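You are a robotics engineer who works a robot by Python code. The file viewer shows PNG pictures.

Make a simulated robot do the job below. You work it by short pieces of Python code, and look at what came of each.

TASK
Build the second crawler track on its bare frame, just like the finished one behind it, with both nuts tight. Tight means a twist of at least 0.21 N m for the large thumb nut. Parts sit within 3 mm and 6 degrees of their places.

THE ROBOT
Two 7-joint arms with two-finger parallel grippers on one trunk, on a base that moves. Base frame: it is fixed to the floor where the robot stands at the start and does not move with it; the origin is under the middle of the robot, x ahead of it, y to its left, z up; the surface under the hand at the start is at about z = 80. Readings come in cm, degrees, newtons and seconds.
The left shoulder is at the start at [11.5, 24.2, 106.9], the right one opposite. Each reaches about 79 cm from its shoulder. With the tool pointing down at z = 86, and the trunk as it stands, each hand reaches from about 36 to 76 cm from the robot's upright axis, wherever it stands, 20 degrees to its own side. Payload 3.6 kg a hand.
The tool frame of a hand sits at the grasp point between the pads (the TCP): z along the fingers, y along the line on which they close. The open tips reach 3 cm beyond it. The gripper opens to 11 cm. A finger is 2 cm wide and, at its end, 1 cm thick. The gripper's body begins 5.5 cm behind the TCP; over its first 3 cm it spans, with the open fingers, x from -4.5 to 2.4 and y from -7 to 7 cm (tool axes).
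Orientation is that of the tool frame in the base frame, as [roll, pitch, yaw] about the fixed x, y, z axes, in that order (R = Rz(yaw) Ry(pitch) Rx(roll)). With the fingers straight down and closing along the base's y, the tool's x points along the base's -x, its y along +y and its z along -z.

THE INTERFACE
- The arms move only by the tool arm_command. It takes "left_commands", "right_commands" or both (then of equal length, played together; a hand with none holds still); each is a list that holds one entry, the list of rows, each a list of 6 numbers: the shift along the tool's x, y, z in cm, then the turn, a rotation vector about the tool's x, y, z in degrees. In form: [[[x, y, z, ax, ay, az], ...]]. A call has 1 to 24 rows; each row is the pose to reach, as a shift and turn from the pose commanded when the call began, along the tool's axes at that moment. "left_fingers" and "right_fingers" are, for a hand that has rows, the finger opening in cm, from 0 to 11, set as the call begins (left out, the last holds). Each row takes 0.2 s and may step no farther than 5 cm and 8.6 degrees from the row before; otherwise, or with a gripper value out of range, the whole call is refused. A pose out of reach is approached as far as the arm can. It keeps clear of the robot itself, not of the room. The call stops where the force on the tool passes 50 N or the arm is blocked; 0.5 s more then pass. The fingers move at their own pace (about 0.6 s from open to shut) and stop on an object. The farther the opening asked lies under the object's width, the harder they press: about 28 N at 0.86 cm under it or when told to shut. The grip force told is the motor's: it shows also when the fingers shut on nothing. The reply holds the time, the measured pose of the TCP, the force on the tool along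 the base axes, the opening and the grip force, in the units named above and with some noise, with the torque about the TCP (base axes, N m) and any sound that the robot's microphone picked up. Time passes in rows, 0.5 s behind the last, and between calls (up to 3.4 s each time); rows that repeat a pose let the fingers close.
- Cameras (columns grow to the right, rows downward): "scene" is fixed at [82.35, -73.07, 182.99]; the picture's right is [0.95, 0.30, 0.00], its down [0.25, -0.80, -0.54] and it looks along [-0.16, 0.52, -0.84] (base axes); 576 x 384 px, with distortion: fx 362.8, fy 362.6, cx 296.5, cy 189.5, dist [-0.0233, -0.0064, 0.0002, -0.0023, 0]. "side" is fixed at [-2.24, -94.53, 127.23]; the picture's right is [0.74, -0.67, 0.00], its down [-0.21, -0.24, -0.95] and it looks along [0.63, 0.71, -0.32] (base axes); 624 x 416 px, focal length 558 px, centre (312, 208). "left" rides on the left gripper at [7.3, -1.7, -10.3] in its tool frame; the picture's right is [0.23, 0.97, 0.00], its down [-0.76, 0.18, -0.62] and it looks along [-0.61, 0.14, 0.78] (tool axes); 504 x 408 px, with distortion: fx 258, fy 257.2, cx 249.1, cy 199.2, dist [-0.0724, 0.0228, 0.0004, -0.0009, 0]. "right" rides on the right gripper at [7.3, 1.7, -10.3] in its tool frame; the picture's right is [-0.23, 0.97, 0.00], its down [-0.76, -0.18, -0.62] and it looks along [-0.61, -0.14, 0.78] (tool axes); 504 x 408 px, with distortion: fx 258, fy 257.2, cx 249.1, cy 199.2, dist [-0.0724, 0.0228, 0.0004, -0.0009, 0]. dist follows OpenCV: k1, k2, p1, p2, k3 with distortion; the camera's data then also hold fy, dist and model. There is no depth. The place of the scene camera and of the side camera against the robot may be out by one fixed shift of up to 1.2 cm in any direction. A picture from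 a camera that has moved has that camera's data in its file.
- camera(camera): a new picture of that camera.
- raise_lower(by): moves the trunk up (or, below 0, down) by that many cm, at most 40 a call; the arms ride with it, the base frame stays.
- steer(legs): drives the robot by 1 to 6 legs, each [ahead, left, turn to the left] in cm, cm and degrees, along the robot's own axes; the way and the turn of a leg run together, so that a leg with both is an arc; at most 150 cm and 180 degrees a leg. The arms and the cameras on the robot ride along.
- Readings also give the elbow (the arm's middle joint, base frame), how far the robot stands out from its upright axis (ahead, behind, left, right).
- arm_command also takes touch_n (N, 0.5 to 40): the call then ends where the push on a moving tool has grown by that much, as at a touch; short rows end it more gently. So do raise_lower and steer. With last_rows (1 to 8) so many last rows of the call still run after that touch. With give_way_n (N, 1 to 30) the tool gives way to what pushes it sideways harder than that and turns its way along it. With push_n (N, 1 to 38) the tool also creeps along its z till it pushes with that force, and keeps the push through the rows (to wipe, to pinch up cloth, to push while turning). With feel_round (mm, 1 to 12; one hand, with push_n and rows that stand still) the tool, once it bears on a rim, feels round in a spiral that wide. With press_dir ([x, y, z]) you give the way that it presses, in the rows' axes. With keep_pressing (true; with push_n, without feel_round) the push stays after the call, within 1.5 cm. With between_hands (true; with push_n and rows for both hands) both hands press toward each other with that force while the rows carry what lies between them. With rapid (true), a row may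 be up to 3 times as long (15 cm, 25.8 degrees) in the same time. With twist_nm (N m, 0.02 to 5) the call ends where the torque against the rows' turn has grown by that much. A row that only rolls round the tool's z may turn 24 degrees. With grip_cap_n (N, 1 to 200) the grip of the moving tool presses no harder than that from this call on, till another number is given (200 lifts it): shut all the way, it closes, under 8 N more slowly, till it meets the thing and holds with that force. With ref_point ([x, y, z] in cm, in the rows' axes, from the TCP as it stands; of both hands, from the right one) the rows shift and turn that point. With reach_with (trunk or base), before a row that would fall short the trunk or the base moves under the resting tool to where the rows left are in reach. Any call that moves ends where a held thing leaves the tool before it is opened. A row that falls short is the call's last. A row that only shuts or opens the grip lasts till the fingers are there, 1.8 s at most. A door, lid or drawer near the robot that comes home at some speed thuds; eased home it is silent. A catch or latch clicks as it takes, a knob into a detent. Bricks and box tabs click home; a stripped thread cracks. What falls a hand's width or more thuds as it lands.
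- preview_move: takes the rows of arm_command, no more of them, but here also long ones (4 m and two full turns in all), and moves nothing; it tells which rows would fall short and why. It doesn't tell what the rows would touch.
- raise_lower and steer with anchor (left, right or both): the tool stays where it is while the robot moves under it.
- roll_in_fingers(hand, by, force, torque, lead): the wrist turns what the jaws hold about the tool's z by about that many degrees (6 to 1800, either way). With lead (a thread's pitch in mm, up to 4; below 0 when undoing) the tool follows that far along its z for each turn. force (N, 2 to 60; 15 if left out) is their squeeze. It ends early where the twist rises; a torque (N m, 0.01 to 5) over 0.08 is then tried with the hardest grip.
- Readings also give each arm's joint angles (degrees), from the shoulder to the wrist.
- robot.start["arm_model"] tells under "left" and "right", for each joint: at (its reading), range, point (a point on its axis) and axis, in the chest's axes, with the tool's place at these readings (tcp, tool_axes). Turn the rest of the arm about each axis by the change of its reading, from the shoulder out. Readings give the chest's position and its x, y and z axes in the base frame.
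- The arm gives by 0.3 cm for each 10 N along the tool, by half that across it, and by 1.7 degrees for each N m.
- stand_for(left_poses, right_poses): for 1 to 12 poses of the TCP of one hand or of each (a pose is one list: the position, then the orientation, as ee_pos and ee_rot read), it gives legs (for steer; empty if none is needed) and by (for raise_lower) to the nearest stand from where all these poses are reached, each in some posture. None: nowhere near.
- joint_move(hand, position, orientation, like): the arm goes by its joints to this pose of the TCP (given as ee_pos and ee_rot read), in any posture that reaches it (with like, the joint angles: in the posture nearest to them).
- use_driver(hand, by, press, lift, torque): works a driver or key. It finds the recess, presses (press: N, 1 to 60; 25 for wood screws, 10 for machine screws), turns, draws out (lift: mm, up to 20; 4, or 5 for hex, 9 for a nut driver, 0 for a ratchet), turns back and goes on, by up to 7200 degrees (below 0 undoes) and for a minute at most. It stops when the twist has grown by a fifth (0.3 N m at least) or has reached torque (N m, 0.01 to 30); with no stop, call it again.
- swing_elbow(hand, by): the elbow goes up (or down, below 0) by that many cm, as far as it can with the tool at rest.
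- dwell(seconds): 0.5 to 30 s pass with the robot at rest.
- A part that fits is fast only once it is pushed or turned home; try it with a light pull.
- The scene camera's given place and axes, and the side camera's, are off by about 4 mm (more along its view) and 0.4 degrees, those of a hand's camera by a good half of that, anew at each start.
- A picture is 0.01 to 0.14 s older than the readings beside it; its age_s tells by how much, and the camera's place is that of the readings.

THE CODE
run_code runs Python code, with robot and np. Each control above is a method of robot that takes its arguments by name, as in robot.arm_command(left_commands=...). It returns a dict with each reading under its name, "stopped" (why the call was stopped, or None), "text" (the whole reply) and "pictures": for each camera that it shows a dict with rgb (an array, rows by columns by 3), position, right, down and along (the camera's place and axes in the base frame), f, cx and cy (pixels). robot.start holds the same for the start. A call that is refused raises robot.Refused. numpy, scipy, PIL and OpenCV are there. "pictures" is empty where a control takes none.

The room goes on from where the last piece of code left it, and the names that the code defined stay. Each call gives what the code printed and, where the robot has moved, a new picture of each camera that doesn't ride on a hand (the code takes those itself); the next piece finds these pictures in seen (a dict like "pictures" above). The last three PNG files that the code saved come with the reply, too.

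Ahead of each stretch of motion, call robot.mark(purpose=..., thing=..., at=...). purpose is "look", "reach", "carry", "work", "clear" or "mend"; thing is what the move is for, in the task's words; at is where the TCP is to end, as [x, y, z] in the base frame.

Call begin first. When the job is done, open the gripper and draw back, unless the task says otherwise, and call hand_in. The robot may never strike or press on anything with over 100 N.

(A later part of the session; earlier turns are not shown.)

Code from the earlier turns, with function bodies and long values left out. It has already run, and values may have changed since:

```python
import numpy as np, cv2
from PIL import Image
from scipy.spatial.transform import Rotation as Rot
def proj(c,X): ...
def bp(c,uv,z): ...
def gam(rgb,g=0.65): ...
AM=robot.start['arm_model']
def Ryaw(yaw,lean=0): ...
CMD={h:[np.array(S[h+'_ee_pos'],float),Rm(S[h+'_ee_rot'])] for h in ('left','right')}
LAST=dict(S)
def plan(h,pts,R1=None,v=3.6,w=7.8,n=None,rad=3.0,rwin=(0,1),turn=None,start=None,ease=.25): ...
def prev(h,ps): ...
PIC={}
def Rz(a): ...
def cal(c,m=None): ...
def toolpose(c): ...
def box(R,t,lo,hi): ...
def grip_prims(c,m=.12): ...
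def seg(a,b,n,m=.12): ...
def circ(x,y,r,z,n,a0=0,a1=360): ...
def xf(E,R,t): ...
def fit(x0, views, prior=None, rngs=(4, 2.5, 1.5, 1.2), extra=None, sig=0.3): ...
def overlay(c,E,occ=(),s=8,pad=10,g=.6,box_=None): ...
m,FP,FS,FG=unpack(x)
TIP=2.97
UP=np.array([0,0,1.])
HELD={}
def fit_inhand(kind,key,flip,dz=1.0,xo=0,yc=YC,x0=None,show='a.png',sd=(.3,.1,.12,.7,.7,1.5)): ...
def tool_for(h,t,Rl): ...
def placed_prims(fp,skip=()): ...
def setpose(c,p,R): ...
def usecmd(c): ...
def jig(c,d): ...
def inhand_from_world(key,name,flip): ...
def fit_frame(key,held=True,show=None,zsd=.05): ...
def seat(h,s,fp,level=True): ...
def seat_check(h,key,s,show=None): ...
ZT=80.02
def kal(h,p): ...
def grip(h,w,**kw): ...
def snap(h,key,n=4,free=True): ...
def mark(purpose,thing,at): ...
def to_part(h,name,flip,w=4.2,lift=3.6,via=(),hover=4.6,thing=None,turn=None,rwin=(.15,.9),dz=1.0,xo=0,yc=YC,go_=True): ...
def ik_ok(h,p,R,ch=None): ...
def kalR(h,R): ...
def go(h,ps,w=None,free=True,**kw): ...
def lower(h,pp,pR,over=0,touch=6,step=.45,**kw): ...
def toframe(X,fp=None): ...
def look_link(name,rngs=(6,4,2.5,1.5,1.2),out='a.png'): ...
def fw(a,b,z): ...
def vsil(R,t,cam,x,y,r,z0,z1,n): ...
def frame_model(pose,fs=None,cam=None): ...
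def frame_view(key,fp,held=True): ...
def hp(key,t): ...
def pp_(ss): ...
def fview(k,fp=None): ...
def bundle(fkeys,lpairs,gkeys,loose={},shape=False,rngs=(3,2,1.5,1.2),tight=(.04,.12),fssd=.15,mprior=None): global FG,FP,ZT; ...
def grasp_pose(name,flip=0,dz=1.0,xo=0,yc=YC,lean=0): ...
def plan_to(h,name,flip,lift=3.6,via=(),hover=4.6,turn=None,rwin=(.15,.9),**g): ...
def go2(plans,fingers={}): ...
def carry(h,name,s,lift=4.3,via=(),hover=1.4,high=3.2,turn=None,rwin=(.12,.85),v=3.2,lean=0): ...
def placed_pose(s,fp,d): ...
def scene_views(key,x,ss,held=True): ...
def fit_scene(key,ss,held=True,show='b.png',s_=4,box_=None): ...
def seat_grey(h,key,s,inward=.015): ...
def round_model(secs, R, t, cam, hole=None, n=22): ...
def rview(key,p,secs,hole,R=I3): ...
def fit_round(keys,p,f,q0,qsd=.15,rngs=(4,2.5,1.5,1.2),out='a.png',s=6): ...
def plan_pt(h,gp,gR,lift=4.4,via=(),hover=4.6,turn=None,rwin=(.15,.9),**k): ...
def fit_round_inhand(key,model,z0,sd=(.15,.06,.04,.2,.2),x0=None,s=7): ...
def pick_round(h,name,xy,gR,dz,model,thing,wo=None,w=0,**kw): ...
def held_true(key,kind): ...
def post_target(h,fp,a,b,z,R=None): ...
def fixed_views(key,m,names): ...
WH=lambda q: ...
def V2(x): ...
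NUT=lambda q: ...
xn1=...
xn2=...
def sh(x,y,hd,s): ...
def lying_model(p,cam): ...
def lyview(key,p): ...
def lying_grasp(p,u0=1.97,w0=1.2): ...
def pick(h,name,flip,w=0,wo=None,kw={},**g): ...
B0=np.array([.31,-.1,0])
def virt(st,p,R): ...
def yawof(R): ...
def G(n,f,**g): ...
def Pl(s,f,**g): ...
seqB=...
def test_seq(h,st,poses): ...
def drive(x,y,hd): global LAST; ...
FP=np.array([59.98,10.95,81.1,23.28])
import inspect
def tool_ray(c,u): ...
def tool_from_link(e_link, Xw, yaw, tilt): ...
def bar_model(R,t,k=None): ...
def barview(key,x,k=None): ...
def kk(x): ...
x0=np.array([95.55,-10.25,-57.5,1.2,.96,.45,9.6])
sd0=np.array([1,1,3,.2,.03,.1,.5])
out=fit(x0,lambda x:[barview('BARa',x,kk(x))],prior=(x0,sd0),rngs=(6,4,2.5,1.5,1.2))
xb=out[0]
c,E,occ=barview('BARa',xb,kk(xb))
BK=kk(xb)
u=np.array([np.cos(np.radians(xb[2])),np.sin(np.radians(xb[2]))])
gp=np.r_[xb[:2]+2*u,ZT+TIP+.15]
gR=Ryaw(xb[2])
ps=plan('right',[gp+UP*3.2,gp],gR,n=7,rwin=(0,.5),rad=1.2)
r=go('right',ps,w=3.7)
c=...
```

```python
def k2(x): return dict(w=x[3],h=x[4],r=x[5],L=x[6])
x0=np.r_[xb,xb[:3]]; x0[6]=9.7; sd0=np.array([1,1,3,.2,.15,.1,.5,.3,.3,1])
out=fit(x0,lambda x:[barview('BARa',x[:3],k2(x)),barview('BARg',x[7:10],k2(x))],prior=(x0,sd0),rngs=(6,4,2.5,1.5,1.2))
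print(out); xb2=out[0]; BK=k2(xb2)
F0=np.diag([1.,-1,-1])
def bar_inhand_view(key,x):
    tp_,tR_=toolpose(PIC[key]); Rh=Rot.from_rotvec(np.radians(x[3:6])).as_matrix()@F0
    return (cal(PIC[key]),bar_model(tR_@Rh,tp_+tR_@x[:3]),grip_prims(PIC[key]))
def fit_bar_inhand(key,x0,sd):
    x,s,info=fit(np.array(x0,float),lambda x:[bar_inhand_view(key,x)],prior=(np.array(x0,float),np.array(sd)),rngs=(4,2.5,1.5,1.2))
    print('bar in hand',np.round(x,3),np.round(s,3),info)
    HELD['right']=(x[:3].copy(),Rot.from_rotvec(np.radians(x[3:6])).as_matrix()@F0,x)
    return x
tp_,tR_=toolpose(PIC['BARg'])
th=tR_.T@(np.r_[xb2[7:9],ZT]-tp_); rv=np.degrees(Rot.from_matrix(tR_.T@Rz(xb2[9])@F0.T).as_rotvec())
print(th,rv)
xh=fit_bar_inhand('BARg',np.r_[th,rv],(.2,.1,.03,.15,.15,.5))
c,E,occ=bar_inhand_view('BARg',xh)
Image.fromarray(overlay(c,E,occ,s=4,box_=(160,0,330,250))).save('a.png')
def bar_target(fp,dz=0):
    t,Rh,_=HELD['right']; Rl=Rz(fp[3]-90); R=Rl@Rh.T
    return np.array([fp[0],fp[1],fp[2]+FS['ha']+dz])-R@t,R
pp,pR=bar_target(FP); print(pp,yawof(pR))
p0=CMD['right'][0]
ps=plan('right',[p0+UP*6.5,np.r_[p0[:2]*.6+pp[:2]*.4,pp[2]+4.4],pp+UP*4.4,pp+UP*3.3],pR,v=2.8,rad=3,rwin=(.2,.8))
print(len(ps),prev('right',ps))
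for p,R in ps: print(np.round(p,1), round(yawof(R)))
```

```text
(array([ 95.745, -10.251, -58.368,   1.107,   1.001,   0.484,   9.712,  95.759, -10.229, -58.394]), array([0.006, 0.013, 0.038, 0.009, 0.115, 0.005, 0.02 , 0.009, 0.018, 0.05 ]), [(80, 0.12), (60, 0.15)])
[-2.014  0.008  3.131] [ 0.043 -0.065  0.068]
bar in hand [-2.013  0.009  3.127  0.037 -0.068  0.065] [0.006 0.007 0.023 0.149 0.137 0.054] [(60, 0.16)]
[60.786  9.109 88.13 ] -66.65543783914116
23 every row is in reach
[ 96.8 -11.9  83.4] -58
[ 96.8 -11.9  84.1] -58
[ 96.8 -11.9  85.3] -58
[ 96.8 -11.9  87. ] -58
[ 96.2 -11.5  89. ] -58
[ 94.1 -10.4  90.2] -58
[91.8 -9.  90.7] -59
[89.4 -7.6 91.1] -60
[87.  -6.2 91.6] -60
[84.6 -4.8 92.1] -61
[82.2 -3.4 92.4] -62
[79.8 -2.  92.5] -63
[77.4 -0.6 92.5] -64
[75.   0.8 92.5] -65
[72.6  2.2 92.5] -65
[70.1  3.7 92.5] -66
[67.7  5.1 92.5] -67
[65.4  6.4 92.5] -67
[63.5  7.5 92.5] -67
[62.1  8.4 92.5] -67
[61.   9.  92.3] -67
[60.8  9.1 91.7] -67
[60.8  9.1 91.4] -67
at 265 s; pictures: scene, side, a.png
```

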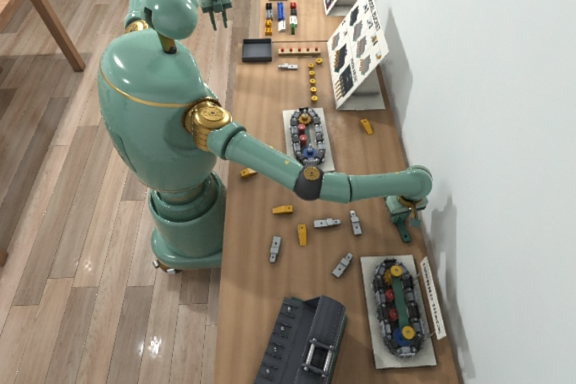

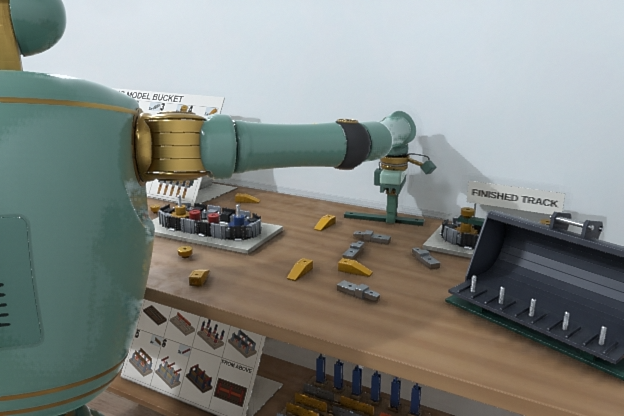

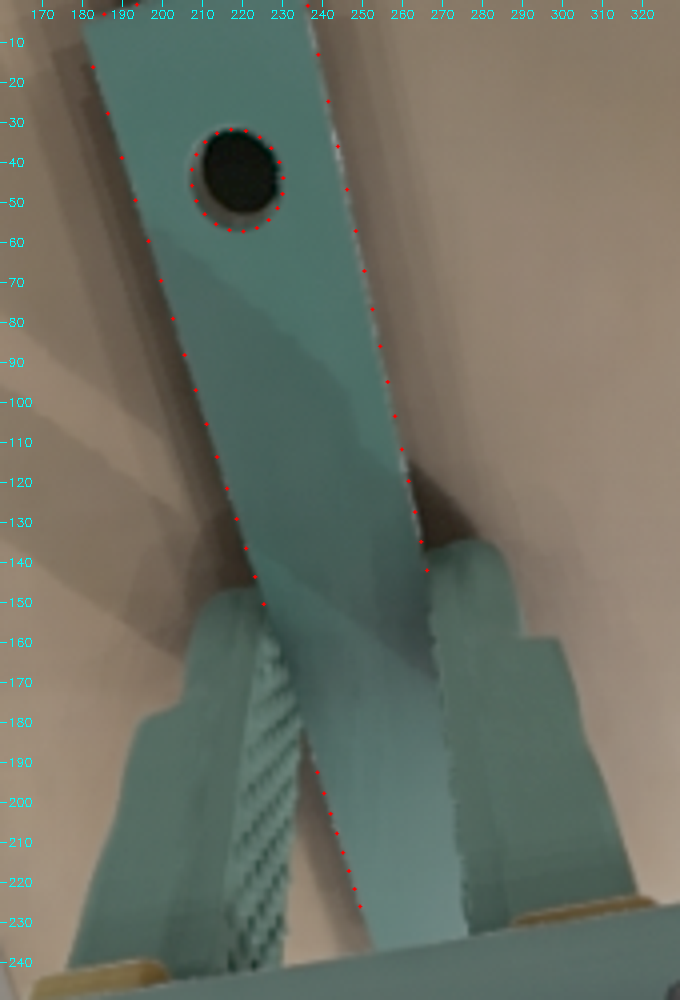

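```python
ps=plan('right',[p0+UP*6.5,np.r_[p0[:2]*.6+pp[:2]*.4,pp[2]+4.4],pp+UP*4.5,pp+UP*3.5],pR,v=2.8,rad=3,rwin=(.2,.8))
mark('carry','green bar',pp)
r=go('right',ps)
snap('right','BARh')
if LAST['right_gripper_width']>1.8:
    xh2=fit_bar_inhand('BARh',xh,(.1,.05,.05,.3,1.,.5))
    c=PIC['BARh']
    Image.fromarray(cv2.resize(gam(c['rgb'][:270,100:400],.8).astype(np.uint8),None,fx=4,fy=4,interpolation=cv2.INTER_CUBIC)).save('a.png')
```

```text
right pos [60.64  9.13 91.53] rot [179.8, -0.2, -66.6] err [-0.15  0.02 -0.1 ] F [0.4, 0.2, -2.2] T [-0.03, -0.05, 0.0] w 2.15 g 28.3 q [98.8, 62.8, -74.3, 126.7, -129.7, 124.1, 140.1]
t 269.7 stopped None ["right joints allow a turn about the tool's z of: [50.0, -320.0]"]
BARh cam-cmd [ 0.023 -0.011 -0.095] read-cmd [-0.122  0.019 -0.062] tilt [-0.072  0.024  0.051]
bar in hand [-1.976  0.014  3.116  0.051  0.048  0.085] [0.01  0.011 0.042 0.297 0.382 0.084] [(58, 0.16)]
at 270 s; pictures: scene, side, a.png
```

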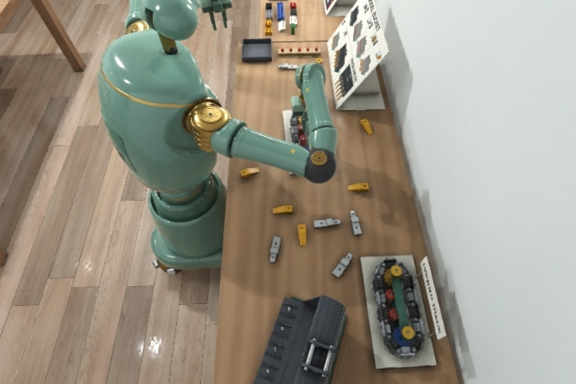

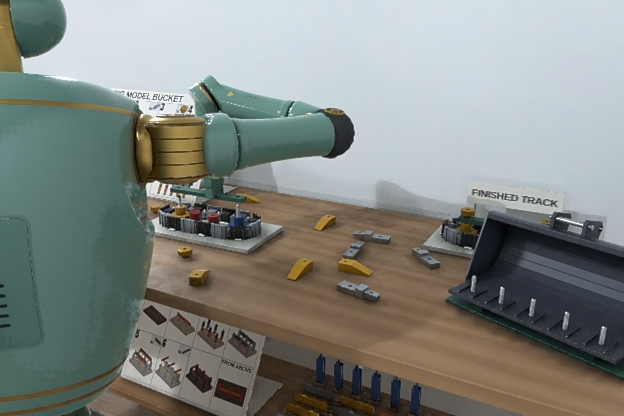

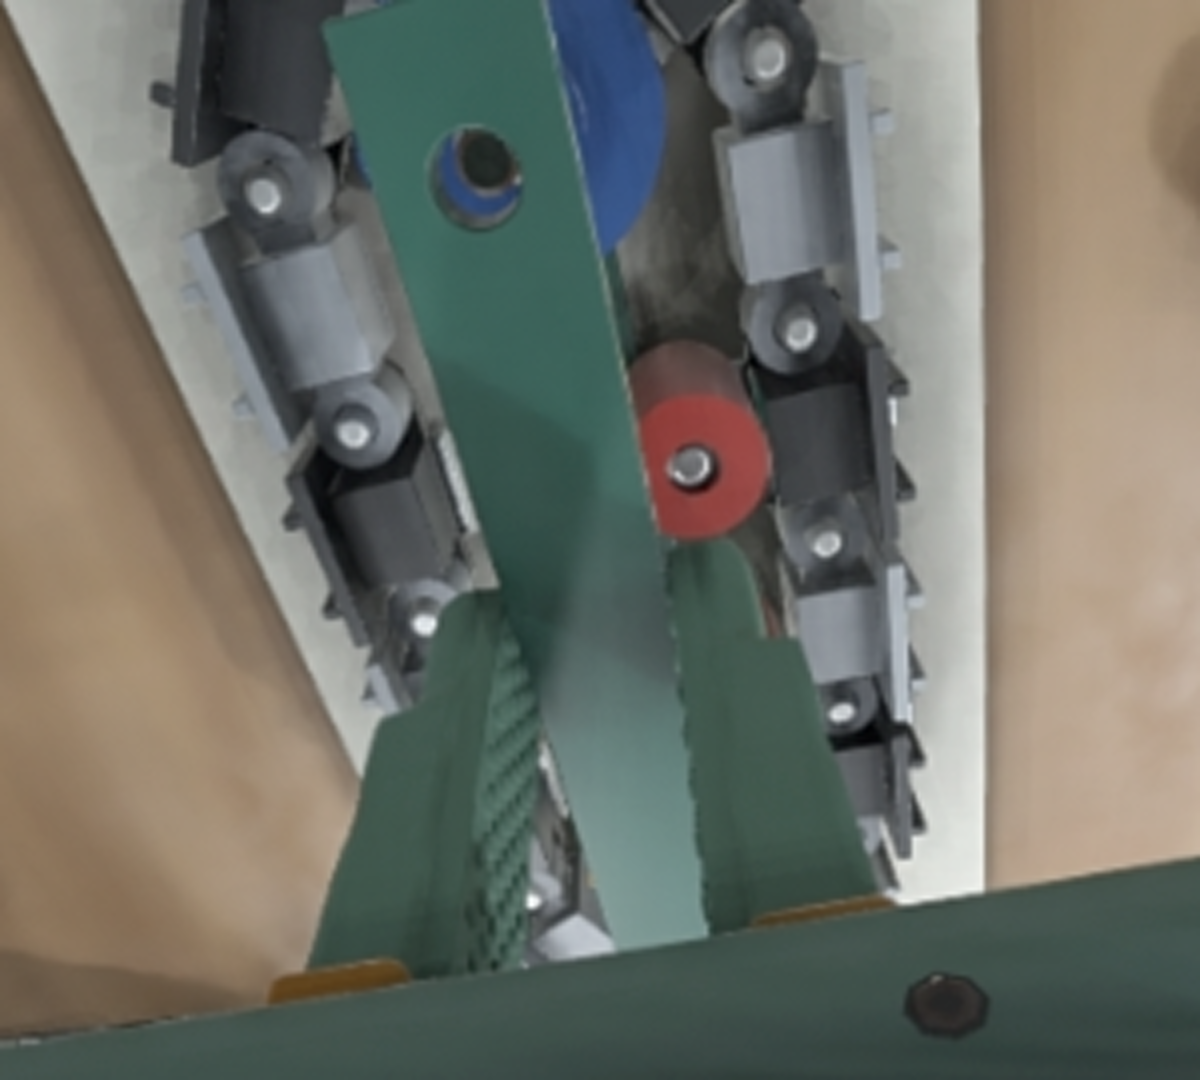

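```python
def bar_frame_view(key,fp,stud=True):
    c=cal(PIC[key]); tp_,tR_=toolpose(PIC[key]); t,Rh,_=HELD['right']
    A,B=FS['A'],FS['B']
    E=[seg((A,-B,0),(A,B,0),50,.02),seg((-A,-B,0),(-A,B,0),50,.02)]
    E=xf(np.vstack(E),Rz(fp[3]),np.array(fp[:3]))
    occ=list(grip_prims(PIC[key]))+[box(tR_@Rh,tp_+tR_@t,(-9.8,-1.2,0),(9.8,1.2,1.05))]+list(placed_prims(fp))
    V=[(c,E,occ)]
    return V
x0=np.array(FP,float)
x,s,info=fit(x0,lambda x:bar_frame_view('BARh',x),prior=(x0,np.array([.2,.2,.15,1])),rngs=(4,2.5,1.5,1.2))
print(x-x0,s,info); fpb=x
c,E,occ=bar_frame_view('BARh',x)[0]
Image.fromarray(overlay(c,E,occ,s=4,box_=(90,0,370,250))).save('a.png')
im=cv2.resize(gam(c['rgb'][22:66,198:242],.6).astype(np.uint8),None,fx=20,fy=20,interpolation=cv2.INTER_CUBIC)
def dots(Xs,col):
    for X in Xs:
        u=np.array(proj(c,X)).ravel(); cv2.circle(im,(int((u[0]-198+.5)*20),int((u[1]-22+.5)*20)),3,col,-1)
an=np.radians(np.arange(0,360,20))
S=np.array(fpb[:3])+Rz(fpb[3])@np.array([0,-FS['pb'],FS['hs']])
dots([S+np.array([.307*np.cos(a),.307*np.sin(a),0]) for a in an],(255,0,0))
dots([S+np.array([.39*np.cos(a),.39*np.sin(a),-.1]) for a in an],(255,255,0))
tp_,tR_=toolpose(PIC['BARh']); t,Rh,_=HELD['right']
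dots([tp_+tR_@(t+Rh@np.array([8+.484*np.cos(a),.484*np.sin(a),1.0])) for a in an],(0,255,255))
dots([tp_+tR_@(t+Rh@np.array([8+.484*np.cos(a),.484*np.sin(a),0])) for a in an],(0,255,0))
Image.fromarray(im).save('b.png')
print(S, tp_+tR_@(t+Rh@np.array([8,0,0])), tp_+tR_@(t+Rh@np.array([-8,0,0])), np.array(fpb[:3])+Rz(fpb[3])@np.array([0,FS['pb'],FS['hs']]))
```

```text
[ 0.038  0.016 -0.068  0.035] [0.079 0.184 0.011 0.042] [(58, 0.05)]
[63.181  3.627 87.514] [63.124  3.564 88.493] [56.803 18.262 88.452] [56.855 18.306 87.514]
at 270 s; pictures: a.png, b.png
```

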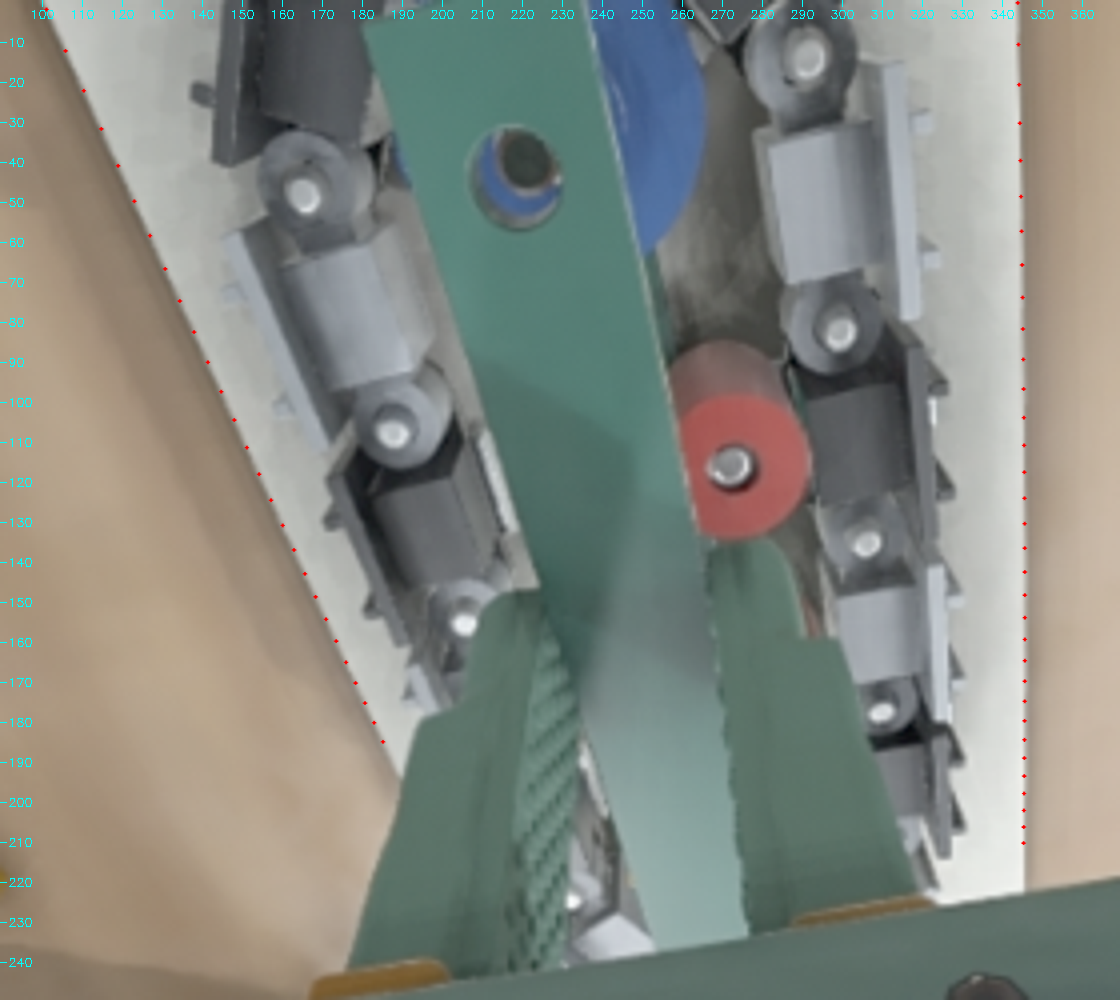

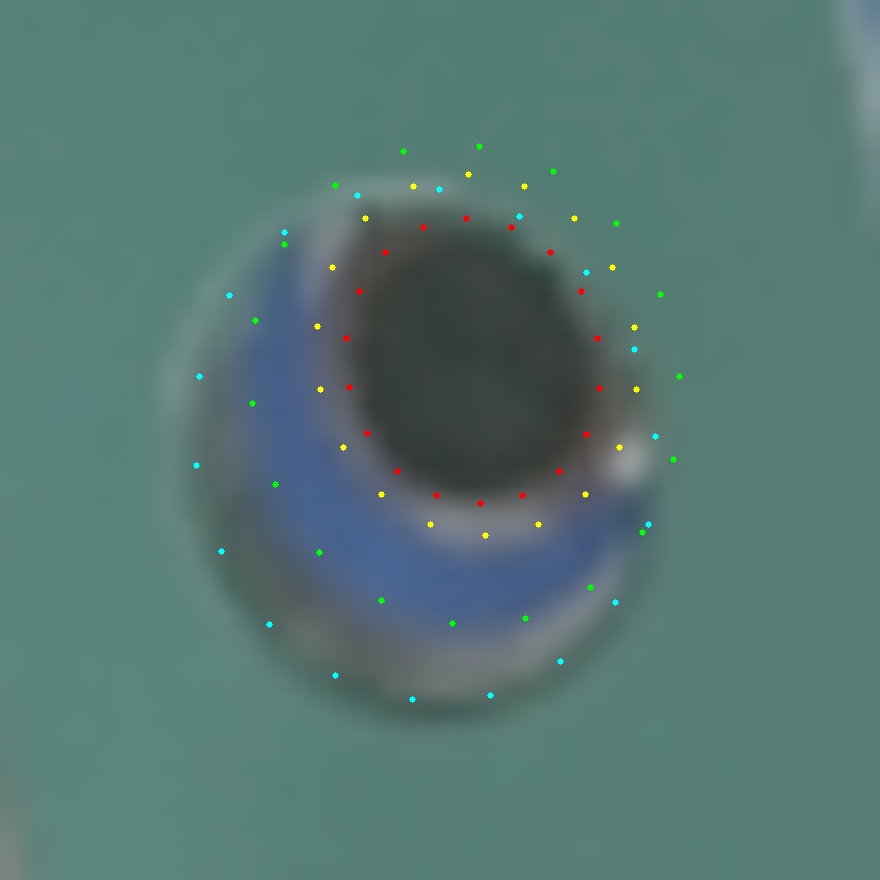

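```python
pp,pR=bar_target(fpb)
print(pp,CMD['right'][0])
r=lower('right',pp,pR,over=0.08,touch=8,step=.42)
snap('right','BARs',free=False)
xh3=fit_bar_inhand('BARs',xh2,(.1,.05,.05,.3,1.,.5))
x,s,info=fit(fpb,lambda x:bar_frame_view('BARs',x),prior=(fpb,np.array([.2,.2,.15,1])),rngs=(4,2.5,1.5,1.2))
tp_,tR_=toolpose(PIC['BARs']); t,Rh,_=HELD['right']
for e in (8,-8): print(np.round(toframe(tp_+tR_@(t+Rh@np.array([e,0,0])),x),3))
c=PIC['BARs']
Image.fromarray(cv2.resize(gam(c['rgb'][:270,100:400],.8).astype(np.uint8),None,fx=4,fy=4,interpolation=cv2.INTER_CUBIC)).save('a.png')
```

```text
[60.82   9.157 88.047] [60.762  9.111 91.592]
right pos [60.82  9.22 88.19] rot [-179.7, 0.0, -66.6] err [0.   0.06 0.22] F [0.9, -0.2, 5.7] T [-0.03, 0.04, 0.01] w 2.15 g 28.2 q [93.5, 63.2, -75.3, 127.2, -132.5, 118.9, 142.5]
t 271.9 stopped None ["right joints allow a turn about the tool's z of: [50.0, -330.0]"]
height over seat 0.14347158700729779
BARs cam-cmd [-0.072 -0.068  0.331] read-cmd [0.    0.063 0.223] tilt [ 0.16  -0.318 -0.059]
bar in hand [-2.084  0.031  3.131  0.053  0.197 -0.046] [0.012 0.011 0.041 0.297 0.4   0.085] [(58, 0.17)]
[ 0.115 -7.892  4.086]
[0.098 8.108 4.044]
at 272 s; pictures: scene, side, a.png
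```

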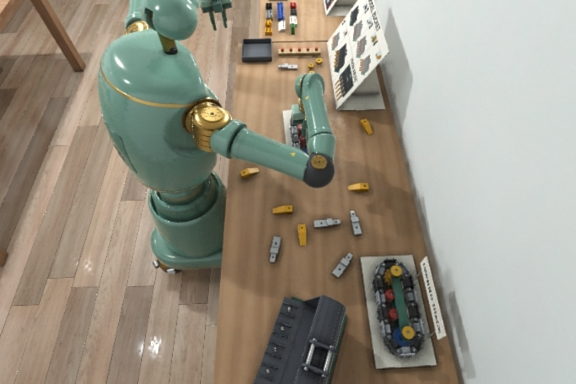

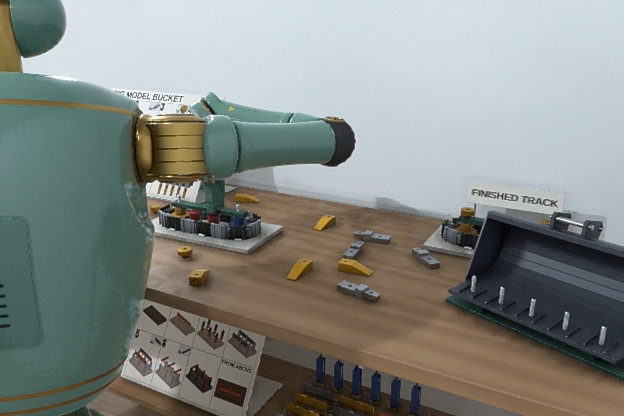

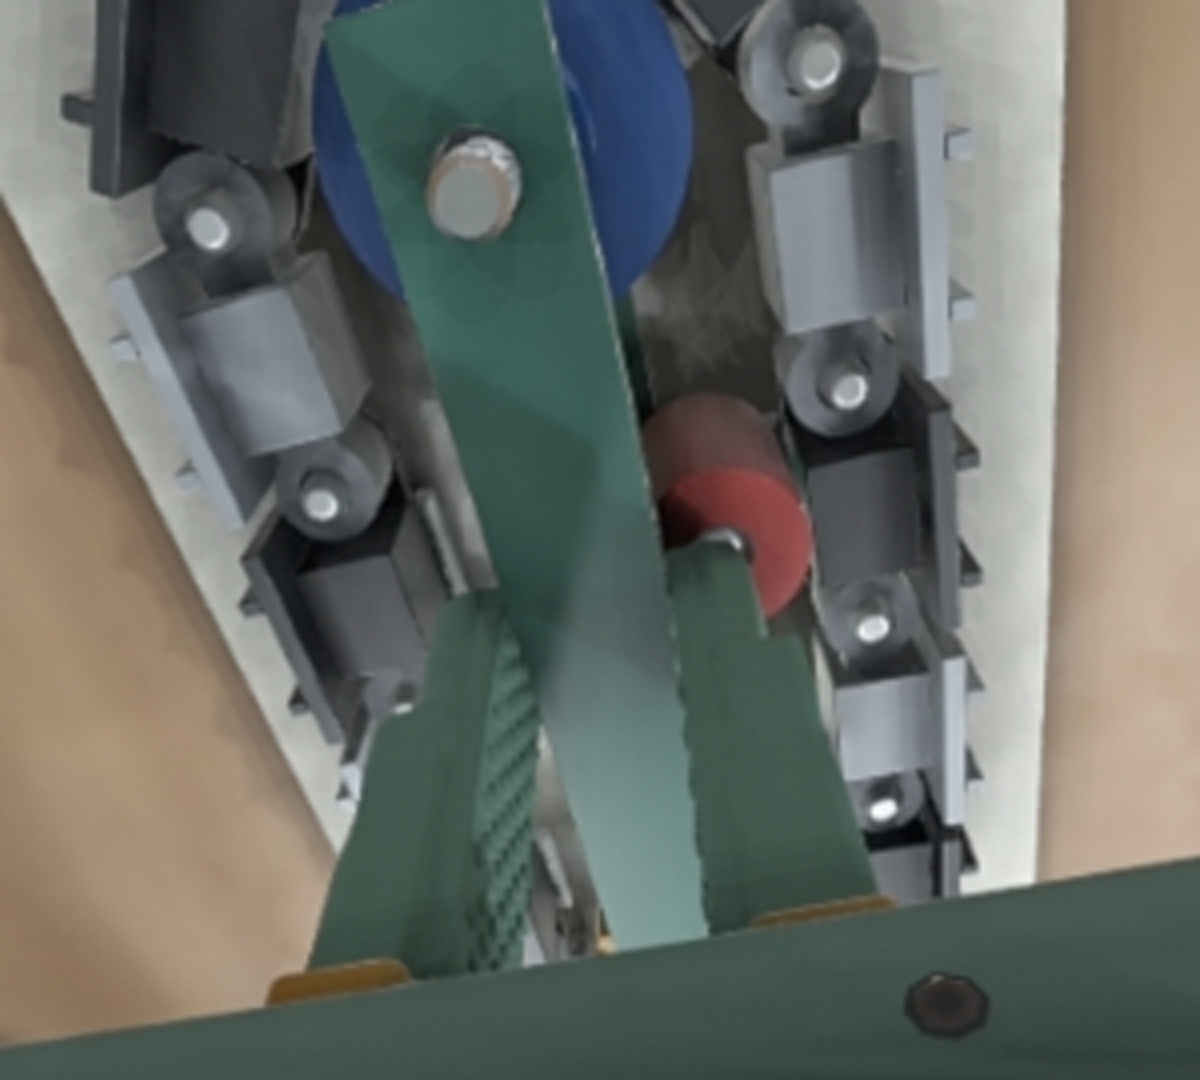

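```python
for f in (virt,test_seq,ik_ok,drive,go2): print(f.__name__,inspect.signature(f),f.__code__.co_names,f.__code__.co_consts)
print(B0, seqB[:2] if isinstance(seqB,list) else seqB)
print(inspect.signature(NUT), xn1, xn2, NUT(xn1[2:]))
print(LAST['text'])
c=seen['side']
Image.fromarray(cv2.resize(gam(c['rgb'][170:260,140:300],.8).astype(np.uint8),None,fx=8,fy=8,interpolation=cv2.INTER_CUBIC)).save('a.png')
N1=np.array([48.52,1.88]);N2=np.array([52.36,54.22])
SI=fw(0,-8,0)[:2];SS=fw(0,8,0)[:2]
def P6(xy,z,yaw): return [float(xy[0]),float(xy[1]),z,180,0,yaw]
o=robot.stand_for(left_poses=[P6(N2,83.4,90),P6(SS,89,90),P6(SS,92,0)],right_poses=[P6(N1,83.4,20),P6(SI,89,20),P6(SI,92,120)])
print(o['text'] if isinstance(o,dict) else o)
o=robot.stand_for(right_poses=[P6(N1,83.4,20),P6(SI,89,20),P6(SI,92,120)])
print(o['text'] if isinstance(o,dict) else o)
```

```text
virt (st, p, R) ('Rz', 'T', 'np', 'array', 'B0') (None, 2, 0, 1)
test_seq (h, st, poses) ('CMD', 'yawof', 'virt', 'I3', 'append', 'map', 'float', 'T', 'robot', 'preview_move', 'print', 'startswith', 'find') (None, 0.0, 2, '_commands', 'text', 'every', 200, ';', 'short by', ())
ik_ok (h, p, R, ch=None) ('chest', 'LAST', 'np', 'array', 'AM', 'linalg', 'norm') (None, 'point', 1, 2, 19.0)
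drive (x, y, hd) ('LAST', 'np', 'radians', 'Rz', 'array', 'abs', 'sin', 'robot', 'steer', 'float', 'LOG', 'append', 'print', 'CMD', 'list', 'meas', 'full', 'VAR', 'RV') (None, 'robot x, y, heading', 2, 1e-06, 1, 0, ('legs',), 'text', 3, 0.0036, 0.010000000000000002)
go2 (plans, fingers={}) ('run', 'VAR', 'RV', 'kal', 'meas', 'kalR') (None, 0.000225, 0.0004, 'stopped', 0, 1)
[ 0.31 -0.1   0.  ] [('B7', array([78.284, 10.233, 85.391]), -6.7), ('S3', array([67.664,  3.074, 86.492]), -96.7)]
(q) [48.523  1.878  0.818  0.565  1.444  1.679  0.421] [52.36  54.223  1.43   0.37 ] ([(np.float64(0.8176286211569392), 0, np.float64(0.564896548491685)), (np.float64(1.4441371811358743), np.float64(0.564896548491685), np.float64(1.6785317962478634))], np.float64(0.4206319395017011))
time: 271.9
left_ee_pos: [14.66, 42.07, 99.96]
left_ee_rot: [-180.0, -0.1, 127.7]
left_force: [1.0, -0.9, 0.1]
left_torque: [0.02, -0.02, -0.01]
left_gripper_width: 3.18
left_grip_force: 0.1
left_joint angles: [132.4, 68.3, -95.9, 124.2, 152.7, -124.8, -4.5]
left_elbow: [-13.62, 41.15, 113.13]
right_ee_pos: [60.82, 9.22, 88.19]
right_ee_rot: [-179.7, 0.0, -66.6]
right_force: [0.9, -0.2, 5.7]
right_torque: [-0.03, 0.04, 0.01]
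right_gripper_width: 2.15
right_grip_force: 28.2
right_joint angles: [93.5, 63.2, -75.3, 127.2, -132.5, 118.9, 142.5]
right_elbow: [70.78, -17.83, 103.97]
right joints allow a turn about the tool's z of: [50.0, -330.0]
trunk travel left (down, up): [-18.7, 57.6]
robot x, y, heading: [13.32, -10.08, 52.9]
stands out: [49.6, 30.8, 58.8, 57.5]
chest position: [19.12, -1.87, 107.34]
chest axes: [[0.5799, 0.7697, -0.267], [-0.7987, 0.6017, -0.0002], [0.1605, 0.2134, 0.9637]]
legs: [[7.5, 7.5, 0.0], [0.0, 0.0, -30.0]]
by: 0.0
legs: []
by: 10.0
at 272 s; pictures: scene, side, a.png
```

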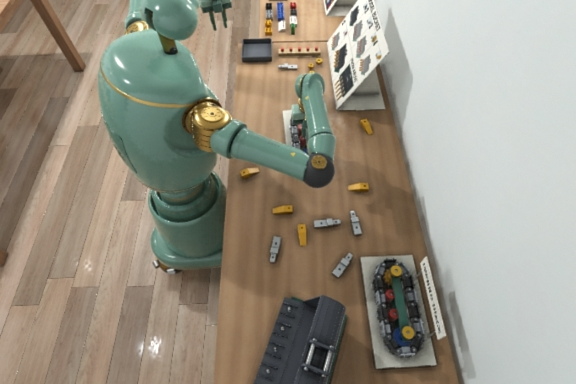

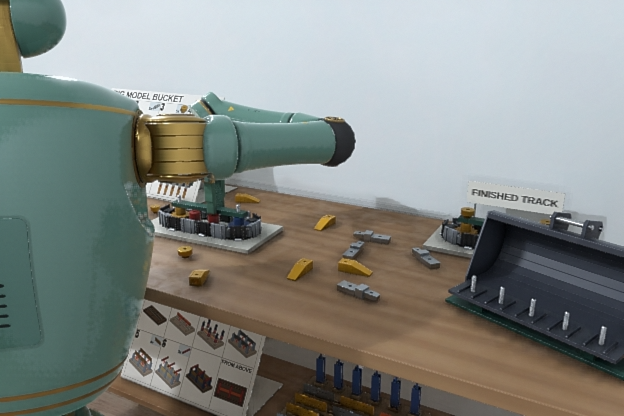

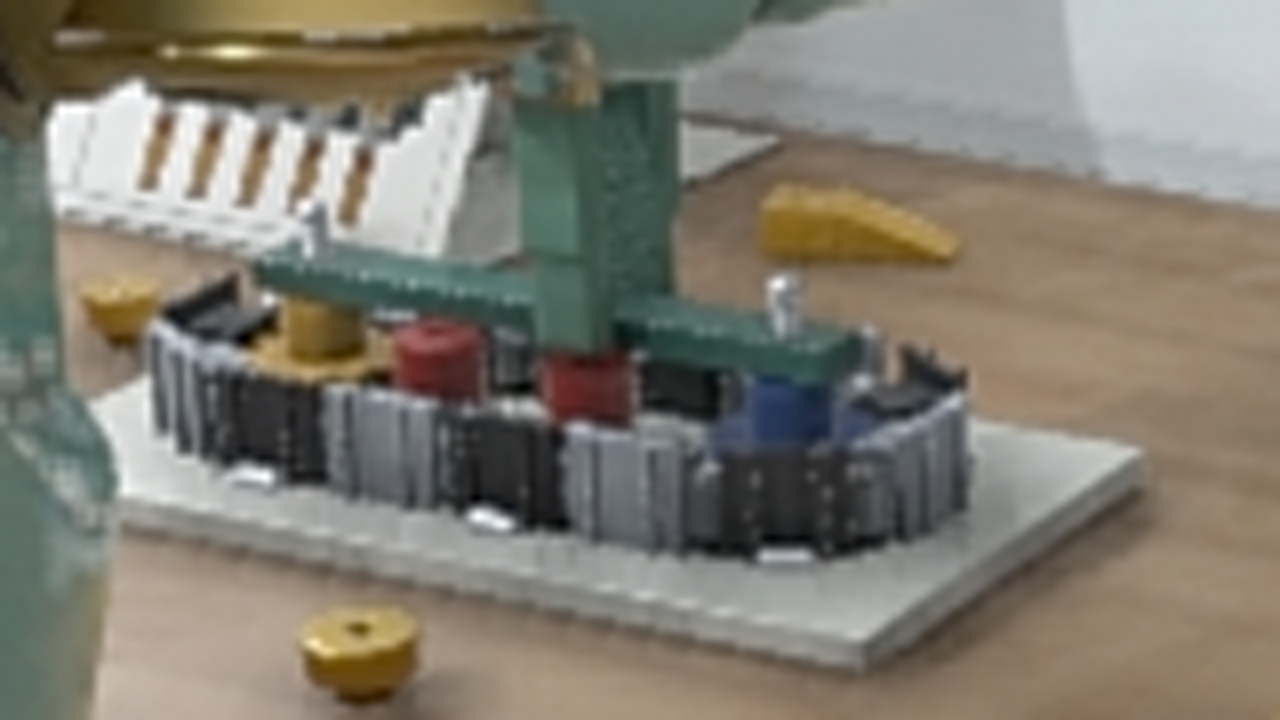

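```python
print([(j['range']) for j in AM['right']['joints']] if 'joints' in AM['right'] else AM['right'])
Bc=np.array(LAST['robot x, y, heading'],float)
def vrows(h,st,poses):
    p0,R0=CMD[h]; y0=yawof(R0); rows=[]
    for xy,z,yw in poses:
        loc=Rz(st[2]).T@np.r_[np.array(xy)-st[:2],z]
        P_=Rz(Bc[2])@loc+np.r_[Bc[:2],0]
        rows.append([float(v) for v in np.r_[R0.T@(P_-p0),0,0,-(yw-st[2]+Bc[2]-y0)]])
    return rows
def vtest(h,st,poses):
    o=robot.preview_move(**{h+'_commands':[vrows(h,np.array(st,float),poses)]})
    return o['text'][:260]
for st in [(10.2,-2.7,23),(9.3,-0.3,23),(11.5,-6.5,20),(9.5,-4.5,18),(8.5,2,23)]:
    print(st)
    print('  R',vtest('right',st,[(N1,92,-10),(N1,88,30),(N1,83.4,30),(N1,93,40),(SI,93,110),(SI,91,160),(SI,90,20),(SI,89.5,-120)]))
    print('  L',vtest('left',st,[(N2,92,95),(N2,83.4,95),(N2,93,95),(SS,93,130),(SS,91,160),(SS,90,20),(SS,89.5,-120)]))
```

```text
{'at': [149.17, 24.77, -89.98, 99.41, -91.34, 125.32, -145.27], 'range': [[-66.0, 170.0], [-23.0, 147.0], [-147.0, 147.0], [2.0, 144.0], [-164.0, 164.0], [-164.0, 164.0], [-172.0, 172.0]], 'point': [[1.93, -17.38, 0.01], [1.93, -24.18, 0.01], [6.28, -28.11, 7.31], [17.06, -34.61, 25.39], [19.74, -26.5, 29.91], [22.39, -7.61, 34.37], [23.86, -7.61, 29.07]], 'axis': [[0.0, -1.0, -0.0001], [0.859, 0.0001, -0.512], [0.4649, -0.419, 0.7799], [-0.8591, -0.0005, 0.5118], [0.1352, 0.9643, 0.2278], [-0.3424, 0.7116, -0.6135], [0.2665, 0.0002, -0.9638]], 'slides': [False, False, False, False, False, False, False], 'tcp': [27.46, -7.61, 16.06], 'tool_axes': [[-0.9638, -0.0003, -0.2665], [-0.0004, 1.0, 0.0001], [0.2665, 0.0002, -0.9638]]}
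(10.2, -2.7, 23)
  R every row is in reach
  L every row is in reach
(9.3, -0.3, 23)
  R every row is in reach
  L every row is in reach
(11.5, -6.5, 20)
  R every row is in reach
  L every row is in reach
(9.5, -4.5, 18)
  R every row is in reach
  L every row is in reach
(8.5, 2, 23)
  R every row is in reach
  L every row is in reach
at 272 s; pictures: scene, side
```

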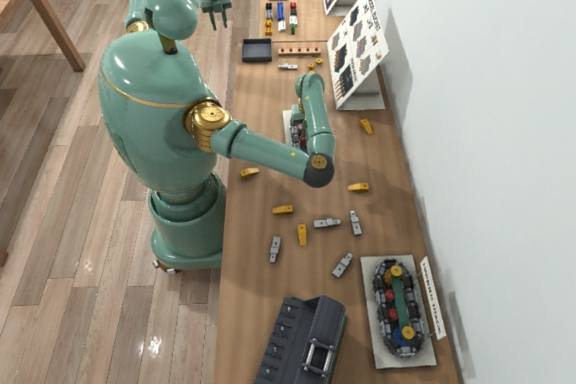

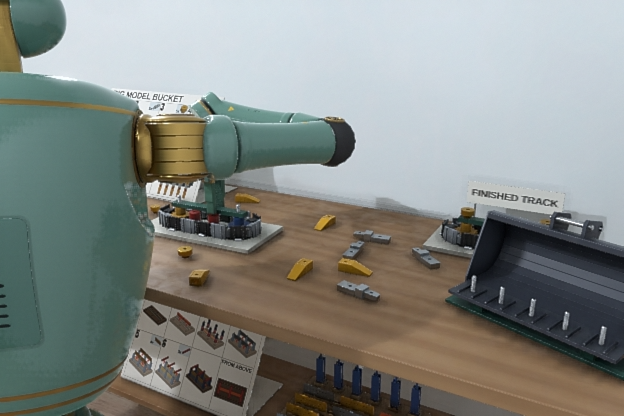

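```python
p0=CMD['right'][0].copy()
mark('clear','green bar',p0+UP*5.4)
grip('right',3.6)
ps=plan('right',[p0+UP*5.4],CMD['right'][1],n=5)
r=go('right',ps)
snap('right','BARc')
mark('reach','large thumb nut',[61.0,-9.7,93.4])
drive(10.2,-2.7,23)
print(CMD['right'][0],yawof(CMD['right'][1]),CMD['left'][0],yawof(CMD['left'][1]))
c=PIC['BARc']
Image.fromarray(cv2.resize(gam(c['rgb'][:270,60:440],.8).astype(np.uint8),None,fx=4,fy=4,interpolation=cv2.INTER_CUBIC)).save('a.png')
```

```text
right pos [60.83  9.26 88.16] rot [-179.8, 0.1, -66.6] err [0.01 0.1  0.19] F [0.4, 0.5, 0.6] T [-0.02, 0.02, 0.02] w 3.66 g 0.0 q [93.5, 63.2, -75.2, 127.1, -132.3, 118.8, 142.5]
t 272.9 stopped None ["right joints allow a turn about the tool's z of: [50.0, -320.0]"]
right pos [60.7   9.18 93.39] rot [-179.8, 0.1, -66.6] err [-0.12  0.02  0.02] F [-0.4, -0.7, -0.1] T [0.01, 0.02, 0.0] w 3.66 g 0.1 q [101.0, 62.4, -73.0, 126.1, -129.2, 127.0, 138.5]
t 274.4 stopped None ["right joints allow a turn about the tool's z of: [60.0, -320.0]"]
BARc cam-cmd [ 0.051 -0.002  0.024] read-cmd [-0.106  0.019  0.014] tilt [ 0.132 -0.234 -0.028]
time: 276.3
left_ee_pos: [37.33, 41.81, 100.0]
left_ee_rot: [179.9, 0.0, 97.7]
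left_force: [0.8, 0.3, 0.7]
left_torque: [0.02, 0.0, 0.02]
left_gripper_width: 3.18
left_grip_force: 0.1
left_joint angles: [132.5, 68.3, -95.9, 124.2, 152.8, -124.8, -4.4]
left_elbow: [12.6, 55.25, 112.94]
right_ee_pos: [60.66, -9.75, 93.43]
right_ee_rot: [-179.8, 0.1, -96.7]
right_force: [-0.1, -0.4, -0.2]
right_torque: [-0.02, 0.01, -0.01]
right_gripper_width: 3.66
right_grip_force: 0.0
right_joint angles: [101.0, 62.5, -73.0, 126.2, -129.2, 126.9, 138.6]
right_elbow: [55.93, -37.75, 106.43]
trunk travel left (down, up): [-18.7, 57.7]
robot x, y, heading: [10.34, -2.08, 22.8]
stands out: [49.5, 32.8, 58.7, 57.4]
chest position: [19.16, 1.55, 107.34]
chest axes: [[0.8878, 0.3743, -0.2676], [-0.3886, 0.9214, -0.0002], [0.2465, 0.1041, 0.9635]]
[60.66 -9.75 93.43] -96.7 [ 37.33  41.81 100.  ] 97.7
at 276 s; pictures: scene, side, a.png
```

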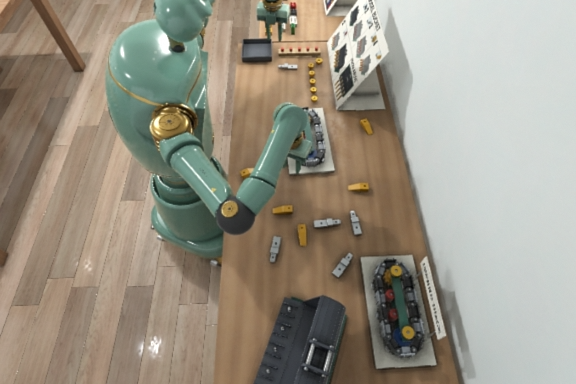

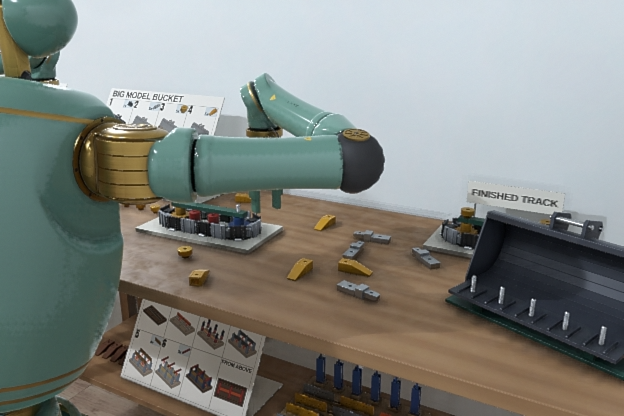

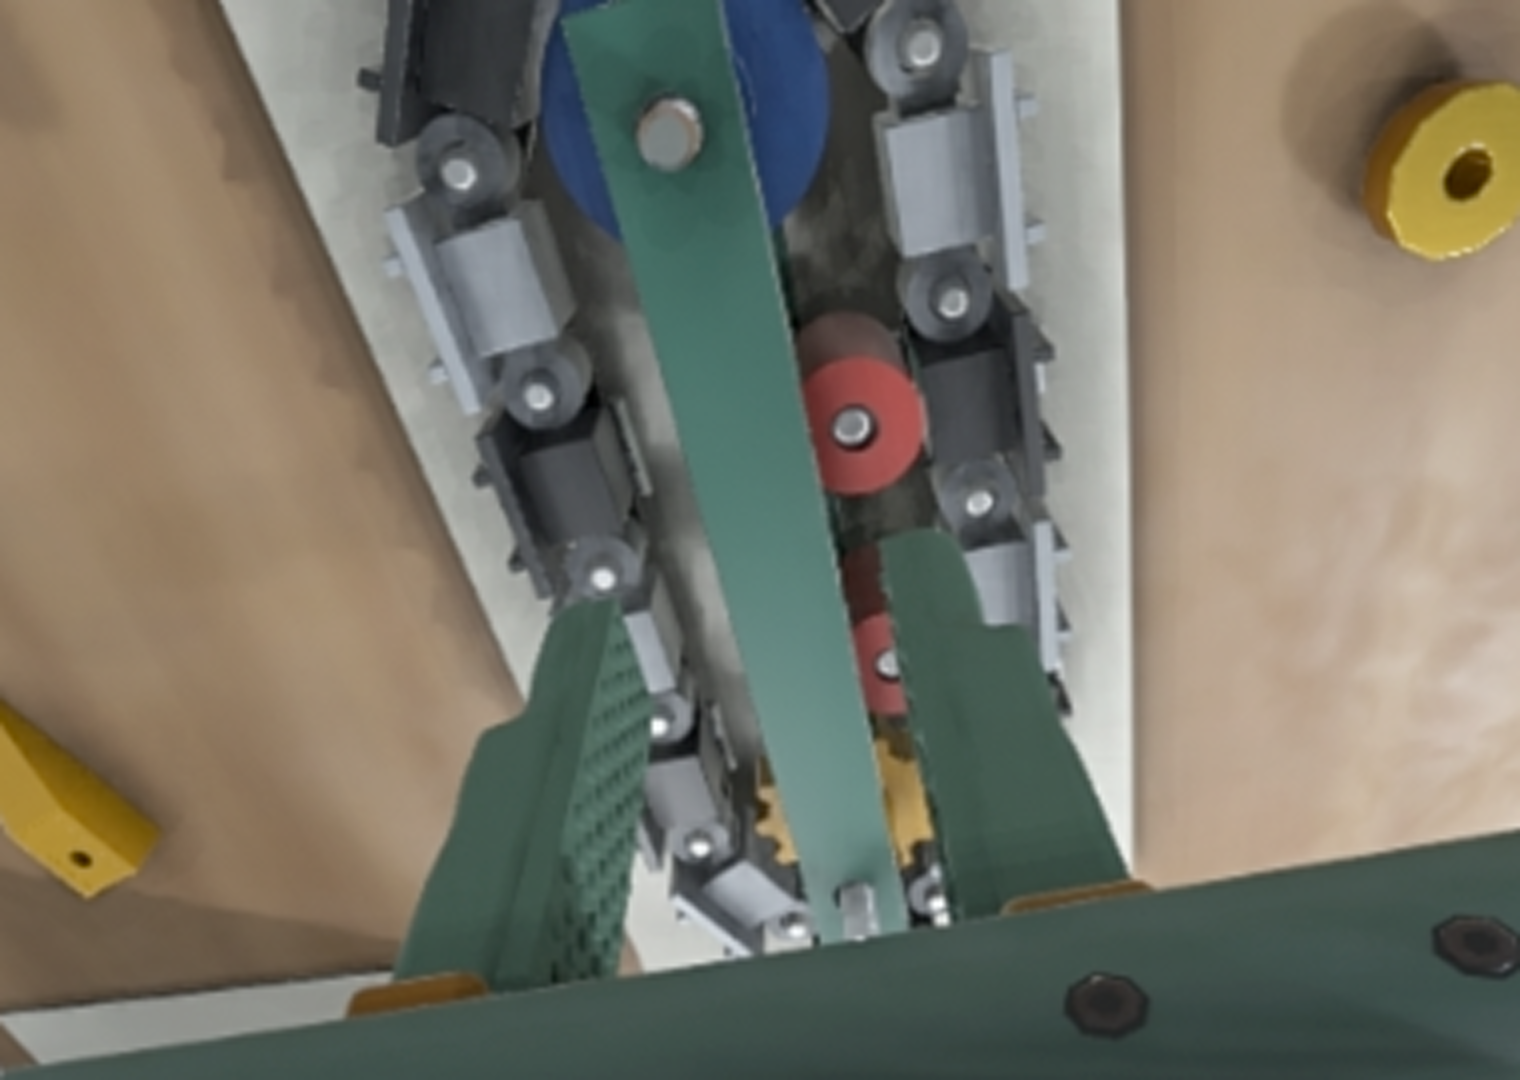

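```python
NQ=np.array(xn1[2:]); NM=NUT(NQ)
gp=np.r_[N1,ZT+TIP+.5]; gR=Ryaw(35)
ps=plan('right',[np.r_[N1+np.array([1.2,-1.1]),89.6],gp+UP*4.4],gR,v=3,w=8.3,rad=2.5,rwin=(0,.93))
ok=prev('right',ps); print(len(ps),ok)
for p,R in ps[::2]: print(np.round(p,1), round(yawof(R)))
assert ok.startswith('every')
mark('reach','large thumb nut',gp)
r=go('right',ps,w=4.2)
snap('right','N1a')
xn=fit_round(['N1a'],N1,lambda q:NM,[],s=12)
```

```text
23 every row is in reach
[60.6 -9.7 93.4] -96
[60.1 -9.2 93.2] -90
[59.1 -8.2 92.9] -79
[57.7 -6.9 92.4] -63
[56.2 -5.5 91.9] -46
[54.8 -4.1 91.4] -30
[53.3 -2.7 90.9] -14
[51.8 -1.3 90.3] 3
[50.4  0.1 89.8] 19
[49.3  1.2 88.9] 33
[48.7  1.7 88.1] 35
[48.5  1.9 87.9] 35
right pos [48.57  1.72 87.81] rot [-179.8, 0.0, 35.0] err [ 0.05 -0.16 -0.06] F [0.0, 0.4, 0.4] T [0.01, 0.02, 0.01] w 4.24 g 0.0 q [105.3, 35.9, -89.6, 135.1, -125.4, 109.8, 51.7]
t 281.0 stopped None ["right joints allow a turn about the tool's z of: [150.0, -230.0]"]
N1a cam-cmd [ 0.083 -0.009 -0.017] read-cmd [-0.018 -0.074 -0.021] tilt [ 0.062 -0.052 -0.028]
[48.493  1.903] [0.007 0.007] [(57, 0.29)]
at 281 s; pictures: scene, side, a.png
```

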